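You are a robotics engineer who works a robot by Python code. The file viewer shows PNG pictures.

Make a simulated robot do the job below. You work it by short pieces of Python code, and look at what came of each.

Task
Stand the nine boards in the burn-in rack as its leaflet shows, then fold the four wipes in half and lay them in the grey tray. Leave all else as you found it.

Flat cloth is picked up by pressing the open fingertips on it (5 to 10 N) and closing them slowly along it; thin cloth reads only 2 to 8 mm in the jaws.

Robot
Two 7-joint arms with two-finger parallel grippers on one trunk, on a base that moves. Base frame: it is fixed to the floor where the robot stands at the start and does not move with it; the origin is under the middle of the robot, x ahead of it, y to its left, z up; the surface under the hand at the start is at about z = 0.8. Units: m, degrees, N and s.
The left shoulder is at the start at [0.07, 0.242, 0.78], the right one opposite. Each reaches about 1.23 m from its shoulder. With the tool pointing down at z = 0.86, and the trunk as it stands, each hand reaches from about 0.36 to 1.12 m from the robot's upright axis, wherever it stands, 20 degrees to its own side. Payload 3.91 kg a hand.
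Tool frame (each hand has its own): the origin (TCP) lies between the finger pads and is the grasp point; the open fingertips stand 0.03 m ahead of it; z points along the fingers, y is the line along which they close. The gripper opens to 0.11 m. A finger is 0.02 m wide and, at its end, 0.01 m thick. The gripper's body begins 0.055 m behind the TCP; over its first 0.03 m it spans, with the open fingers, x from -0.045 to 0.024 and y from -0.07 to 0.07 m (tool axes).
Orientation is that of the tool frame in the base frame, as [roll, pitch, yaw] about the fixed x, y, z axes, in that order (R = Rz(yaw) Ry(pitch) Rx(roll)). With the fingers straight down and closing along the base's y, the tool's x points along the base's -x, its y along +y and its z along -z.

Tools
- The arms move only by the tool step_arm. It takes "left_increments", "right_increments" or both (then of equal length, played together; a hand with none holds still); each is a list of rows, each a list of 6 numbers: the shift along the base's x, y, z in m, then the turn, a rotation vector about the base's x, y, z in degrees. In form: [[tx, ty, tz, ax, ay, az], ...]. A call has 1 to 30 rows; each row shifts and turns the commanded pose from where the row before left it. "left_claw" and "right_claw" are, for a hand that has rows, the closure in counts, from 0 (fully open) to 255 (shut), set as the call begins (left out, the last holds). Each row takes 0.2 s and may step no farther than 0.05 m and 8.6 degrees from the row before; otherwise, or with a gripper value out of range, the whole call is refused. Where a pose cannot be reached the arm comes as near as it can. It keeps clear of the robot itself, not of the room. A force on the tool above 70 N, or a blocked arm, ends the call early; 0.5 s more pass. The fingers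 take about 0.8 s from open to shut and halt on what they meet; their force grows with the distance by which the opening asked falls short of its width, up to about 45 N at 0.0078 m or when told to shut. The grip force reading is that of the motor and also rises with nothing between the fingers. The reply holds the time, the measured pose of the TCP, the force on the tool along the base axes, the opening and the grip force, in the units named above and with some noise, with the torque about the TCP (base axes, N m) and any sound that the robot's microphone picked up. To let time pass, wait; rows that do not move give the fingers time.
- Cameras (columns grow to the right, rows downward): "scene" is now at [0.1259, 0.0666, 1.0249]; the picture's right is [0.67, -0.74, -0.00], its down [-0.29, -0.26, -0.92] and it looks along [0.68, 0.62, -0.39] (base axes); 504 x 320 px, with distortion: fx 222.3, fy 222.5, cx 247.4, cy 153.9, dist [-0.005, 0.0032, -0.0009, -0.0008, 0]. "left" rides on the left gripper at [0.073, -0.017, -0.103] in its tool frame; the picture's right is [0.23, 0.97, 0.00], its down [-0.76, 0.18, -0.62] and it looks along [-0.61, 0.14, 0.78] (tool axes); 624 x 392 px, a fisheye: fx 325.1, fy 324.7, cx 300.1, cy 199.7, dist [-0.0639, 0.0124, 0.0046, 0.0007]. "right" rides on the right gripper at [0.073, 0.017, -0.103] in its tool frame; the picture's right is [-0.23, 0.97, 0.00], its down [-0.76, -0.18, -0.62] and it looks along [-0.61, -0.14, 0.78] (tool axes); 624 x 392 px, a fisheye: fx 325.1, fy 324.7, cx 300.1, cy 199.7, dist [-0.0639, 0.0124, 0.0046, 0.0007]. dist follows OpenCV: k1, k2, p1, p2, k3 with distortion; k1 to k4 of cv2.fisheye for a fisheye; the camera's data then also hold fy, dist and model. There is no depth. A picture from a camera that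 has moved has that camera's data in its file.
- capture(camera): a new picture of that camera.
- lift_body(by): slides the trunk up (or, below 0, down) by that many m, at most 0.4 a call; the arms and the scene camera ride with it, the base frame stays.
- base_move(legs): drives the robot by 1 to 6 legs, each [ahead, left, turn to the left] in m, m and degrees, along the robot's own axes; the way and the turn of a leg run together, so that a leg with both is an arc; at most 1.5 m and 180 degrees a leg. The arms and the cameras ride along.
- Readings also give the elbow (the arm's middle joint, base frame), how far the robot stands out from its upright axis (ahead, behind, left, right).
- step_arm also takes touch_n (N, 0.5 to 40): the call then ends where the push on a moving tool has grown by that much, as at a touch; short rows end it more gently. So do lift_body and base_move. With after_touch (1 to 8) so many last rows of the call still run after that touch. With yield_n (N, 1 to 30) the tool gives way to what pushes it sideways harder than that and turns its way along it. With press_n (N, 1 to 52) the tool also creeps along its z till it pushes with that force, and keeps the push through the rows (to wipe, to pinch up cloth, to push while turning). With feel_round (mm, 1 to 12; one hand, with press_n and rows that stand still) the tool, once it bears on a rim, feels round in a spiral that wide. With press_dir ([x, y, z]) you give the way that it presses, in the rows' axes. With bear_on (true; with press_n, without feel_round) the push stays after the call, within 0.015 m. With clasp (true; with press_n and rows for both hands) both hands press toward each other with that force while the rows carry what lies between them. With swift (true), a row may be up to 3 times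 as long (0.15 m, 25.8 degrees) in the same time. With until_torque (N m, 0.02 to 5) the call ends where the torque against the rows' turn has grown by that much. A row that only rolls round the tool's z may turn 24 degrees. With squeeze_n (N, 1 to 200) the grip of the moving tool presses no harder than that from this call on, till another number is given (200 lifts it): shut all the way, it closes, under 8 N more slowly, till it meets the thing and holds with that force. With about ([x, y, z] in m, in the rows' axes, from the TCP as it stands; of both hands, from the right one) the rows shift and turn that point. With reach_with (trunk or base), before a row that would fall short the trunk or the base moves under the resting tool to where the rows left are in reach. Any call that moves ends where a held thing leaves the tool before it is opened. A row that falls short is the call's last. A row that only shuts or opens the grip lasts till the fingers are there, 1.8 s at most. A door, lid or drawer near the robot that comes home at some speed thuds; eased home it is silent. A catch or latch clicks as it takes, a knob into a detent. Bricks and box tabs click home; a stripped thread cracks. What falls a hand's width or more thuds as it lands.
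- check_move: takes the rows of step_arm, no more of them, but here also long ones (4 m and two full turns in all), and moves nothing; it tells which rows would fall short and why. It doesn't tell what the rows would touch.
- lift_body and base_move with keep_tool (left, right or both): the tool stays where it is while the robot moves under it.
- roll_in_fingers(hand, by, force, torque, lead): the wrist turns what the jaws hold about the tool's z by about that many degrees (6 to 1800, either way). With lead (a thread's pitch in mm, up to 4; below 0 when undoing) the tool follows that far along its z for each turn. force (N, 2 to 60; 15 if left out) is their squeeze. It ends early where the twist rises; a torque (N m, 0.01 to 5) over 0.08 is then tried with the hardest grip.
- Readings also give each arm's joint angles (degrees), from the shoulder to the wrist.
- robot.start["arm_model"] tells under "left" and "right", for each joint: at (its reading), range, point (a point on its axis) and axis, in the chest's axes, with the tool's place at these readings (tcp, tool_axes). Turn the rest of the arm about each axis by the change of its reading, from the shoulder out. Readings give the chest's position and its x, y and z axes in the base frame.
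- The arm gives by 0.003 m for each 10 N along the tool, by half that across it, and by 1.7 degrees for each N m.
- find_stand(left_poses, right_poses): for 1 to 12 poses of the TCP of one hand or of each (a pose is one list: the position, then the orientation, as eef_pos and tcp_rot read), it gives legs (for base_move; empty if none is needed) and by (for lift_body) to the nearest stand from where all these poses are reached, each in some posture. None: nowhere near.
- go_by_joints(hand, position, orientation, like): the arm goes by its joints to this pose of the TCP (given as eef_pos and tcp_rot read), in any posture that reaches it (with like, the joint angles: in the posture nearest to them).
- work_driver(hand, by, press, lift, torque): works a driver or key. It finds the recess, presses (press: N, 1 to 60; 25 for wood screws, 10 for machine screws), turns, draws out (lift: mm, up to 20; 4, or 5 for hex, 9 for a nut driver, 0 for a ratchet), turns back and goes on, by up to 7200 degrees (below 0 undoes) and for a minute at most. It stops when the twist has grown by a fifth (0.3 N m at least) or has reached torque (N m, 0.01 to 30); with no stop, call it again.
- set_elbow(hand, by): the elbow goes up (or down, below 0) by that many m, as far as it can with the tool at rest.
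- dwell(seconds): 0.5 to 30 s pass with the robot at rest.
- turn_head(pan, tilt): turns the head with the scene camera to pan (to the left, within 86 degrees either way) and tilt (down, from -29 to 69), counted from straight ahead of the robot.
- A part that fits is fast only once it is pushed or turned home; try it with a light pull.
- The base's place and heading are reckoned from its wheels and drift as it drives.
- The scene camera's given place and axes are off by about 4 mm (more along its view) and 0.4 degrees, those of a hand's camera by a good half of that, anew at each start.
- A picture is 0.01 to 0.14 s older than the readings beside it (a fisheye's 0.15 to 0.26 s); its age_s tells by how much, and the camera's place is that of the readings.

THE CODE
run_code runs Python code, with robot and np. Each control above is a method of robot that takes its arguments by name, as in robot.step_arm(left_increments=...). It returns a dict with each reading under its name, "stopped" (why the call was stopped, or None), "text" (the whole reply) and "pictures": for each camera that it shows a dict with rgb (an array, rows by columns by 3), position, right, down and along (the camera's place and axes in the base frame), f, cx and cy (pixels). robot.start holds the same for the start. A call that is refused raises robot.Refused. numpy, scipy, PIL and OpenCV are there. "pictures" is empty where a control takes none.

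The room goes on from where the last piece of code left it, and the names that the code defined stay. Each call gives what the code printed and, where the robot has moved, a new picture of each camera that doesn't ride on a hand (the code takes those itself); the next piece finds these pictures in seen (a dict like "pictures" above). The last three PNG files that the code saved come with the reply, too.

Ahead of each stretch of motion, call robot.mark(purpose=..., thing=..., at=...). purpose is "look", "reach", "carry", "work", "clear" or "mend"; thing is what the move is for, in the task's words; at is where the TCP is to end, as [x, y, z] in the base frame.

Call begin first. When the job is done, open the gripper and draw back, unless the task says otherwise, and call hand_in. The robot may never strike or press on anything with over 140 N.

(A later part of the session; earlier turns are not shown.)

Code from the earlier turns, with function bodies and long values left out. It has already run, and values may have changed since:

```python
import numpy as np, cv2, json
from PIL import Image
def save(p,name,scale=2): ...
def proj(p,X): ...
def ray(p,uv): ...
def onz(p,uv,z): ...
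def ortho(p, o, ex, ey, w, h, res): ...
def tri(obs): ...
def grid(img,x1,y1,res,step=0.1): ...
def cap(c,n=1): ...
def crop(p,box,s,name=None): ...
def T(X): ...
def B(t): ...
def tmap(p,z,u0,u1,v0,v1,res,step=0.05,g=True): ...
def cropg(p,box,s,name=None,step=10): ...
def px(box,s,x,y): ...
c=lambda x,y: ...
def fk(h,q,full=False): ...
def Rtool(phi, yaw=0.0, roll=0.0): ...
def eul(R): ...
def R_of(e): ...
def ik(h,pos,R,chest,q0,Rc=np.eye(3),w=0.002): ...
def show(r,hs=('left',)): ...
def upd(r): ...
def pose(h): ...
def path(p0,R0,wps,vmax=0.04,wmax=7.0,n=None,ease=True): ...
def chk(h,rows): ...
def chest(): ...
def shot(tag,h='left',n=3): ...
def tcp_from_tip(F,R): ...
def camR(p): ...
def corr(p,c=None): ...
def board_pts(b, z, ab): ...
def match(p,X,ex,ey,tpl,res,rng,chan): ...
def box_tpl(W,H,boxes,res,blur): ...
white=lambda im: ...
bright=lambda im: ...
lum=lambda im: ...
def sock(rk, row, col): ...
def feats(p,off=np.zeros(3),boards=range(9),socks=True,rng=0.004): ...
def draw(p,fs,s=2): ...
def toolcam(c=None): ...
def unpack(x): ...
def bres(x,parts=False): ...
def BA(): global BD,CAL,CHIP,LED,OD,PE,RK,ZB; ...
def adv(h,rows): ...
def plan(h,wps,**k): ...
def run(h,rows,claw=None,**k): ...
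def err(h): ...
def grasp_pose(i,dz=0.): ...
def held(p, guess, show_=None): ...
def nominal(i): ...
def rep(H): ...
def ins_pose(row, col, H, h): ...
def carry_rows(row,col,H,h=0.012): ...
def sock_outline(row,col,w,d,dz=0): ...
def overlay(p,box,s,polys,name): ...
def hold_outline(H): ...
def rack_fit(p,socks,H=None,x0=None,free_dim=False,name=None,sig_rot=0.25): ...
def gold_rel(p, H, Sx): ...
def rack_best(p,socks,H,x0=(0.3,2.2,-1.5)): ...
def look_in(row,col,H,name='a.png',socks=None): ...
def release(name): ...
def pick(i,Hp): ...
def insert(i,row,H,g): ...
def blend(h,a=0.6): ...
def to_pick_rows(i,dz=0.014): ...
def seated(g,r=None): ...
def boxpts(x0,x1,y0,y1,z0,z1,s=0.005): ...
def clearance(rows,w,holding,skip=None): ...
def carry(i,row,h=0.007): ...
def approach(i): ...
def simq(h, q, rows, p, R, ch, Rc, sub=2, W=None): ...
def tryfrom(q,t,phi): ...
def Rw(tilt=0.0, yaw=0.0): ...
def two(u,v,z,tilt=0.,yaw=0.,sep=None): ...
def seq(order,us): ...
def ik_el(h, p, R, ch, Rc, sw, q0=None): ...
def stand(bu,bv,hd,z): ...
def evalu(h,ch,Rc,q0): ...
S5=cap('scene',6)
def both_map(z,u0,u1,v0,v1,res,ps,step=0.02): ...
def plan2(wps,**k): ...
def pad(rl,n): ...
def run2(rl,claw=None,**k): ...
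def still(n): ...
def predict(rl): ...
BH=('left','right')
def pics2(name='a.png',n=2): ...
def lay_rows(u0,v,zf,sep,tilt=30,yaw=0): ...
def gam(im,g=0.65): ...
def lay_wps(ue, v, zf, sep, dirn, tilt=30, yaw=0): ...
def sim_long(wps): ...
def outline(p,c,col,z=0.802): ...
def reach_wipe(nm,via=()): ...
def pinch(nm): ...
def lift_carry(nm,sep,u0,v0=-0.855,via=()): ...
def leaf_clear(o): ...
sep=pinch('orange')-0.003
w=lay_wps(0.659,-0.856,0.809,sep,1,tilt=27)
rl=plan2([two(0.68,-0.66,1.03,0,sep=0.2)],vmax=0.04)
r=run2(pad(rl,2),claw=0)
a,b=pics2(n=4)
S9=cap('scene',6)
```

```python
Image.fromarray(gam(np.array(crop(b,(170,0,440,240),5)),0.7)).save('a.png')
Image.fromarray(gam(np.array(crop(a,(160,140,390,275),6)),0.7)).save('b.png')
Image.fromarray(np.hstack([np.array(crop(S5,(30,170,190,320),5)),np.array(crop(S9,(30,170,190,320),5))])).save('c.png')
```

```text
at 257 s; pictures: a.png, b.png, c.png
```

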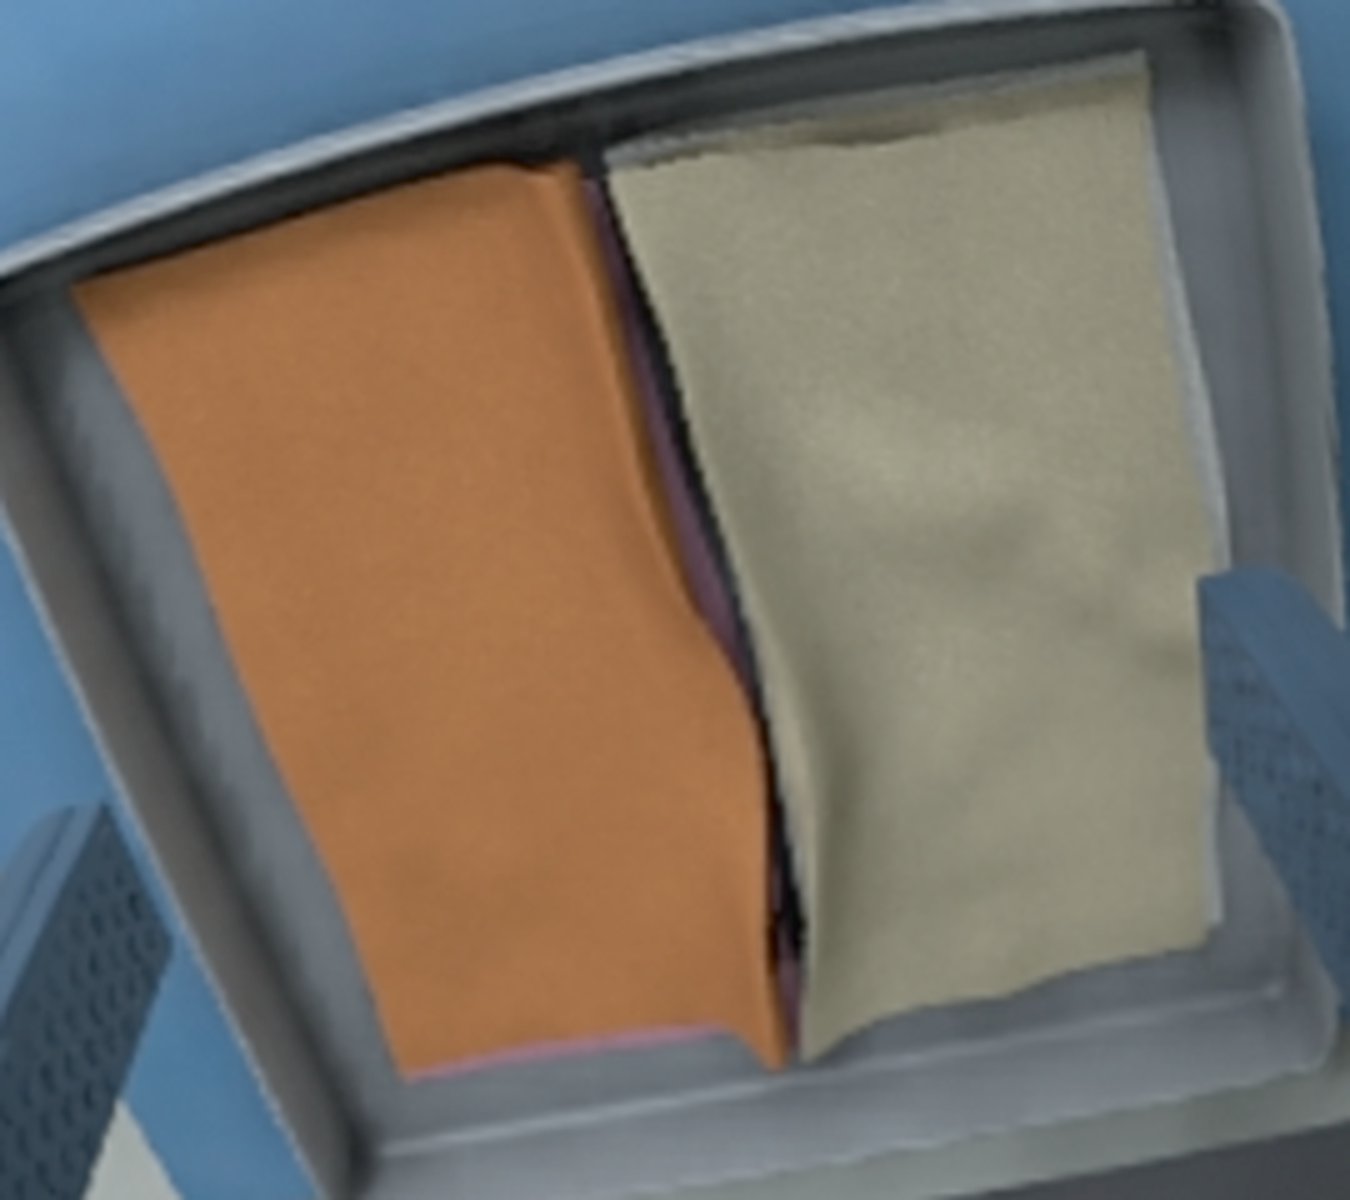

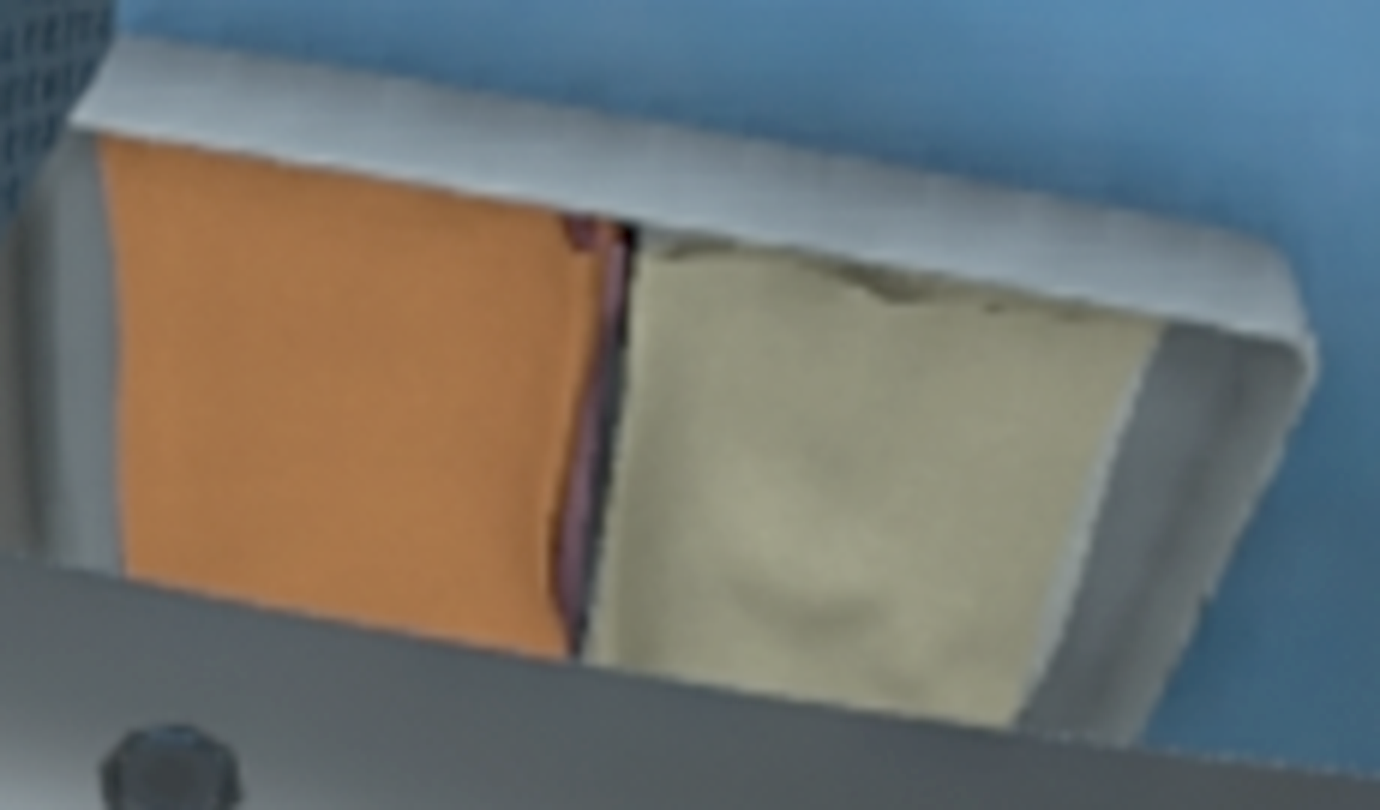

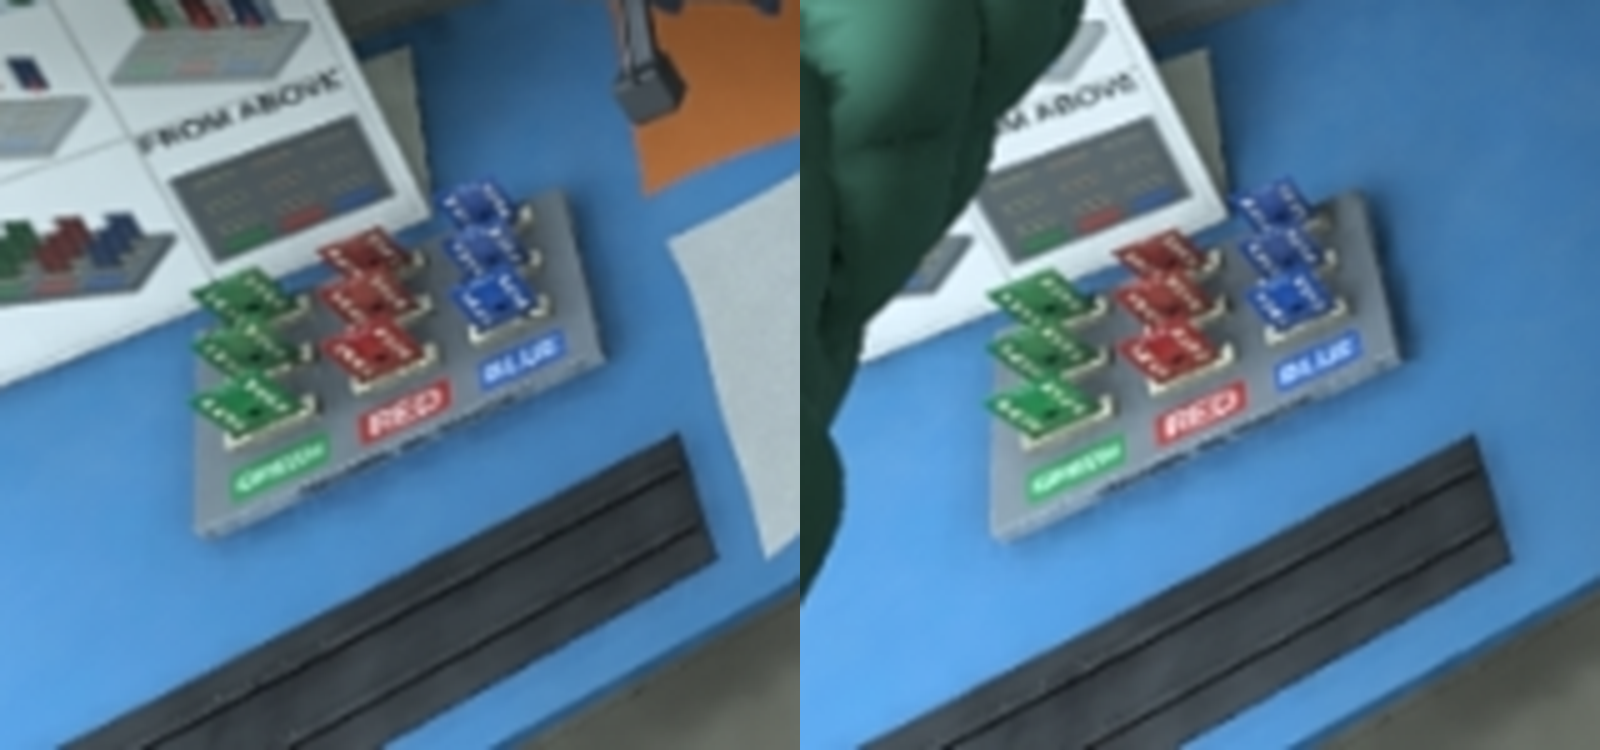

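Request:
hand_in()

```text
Handed in.
```

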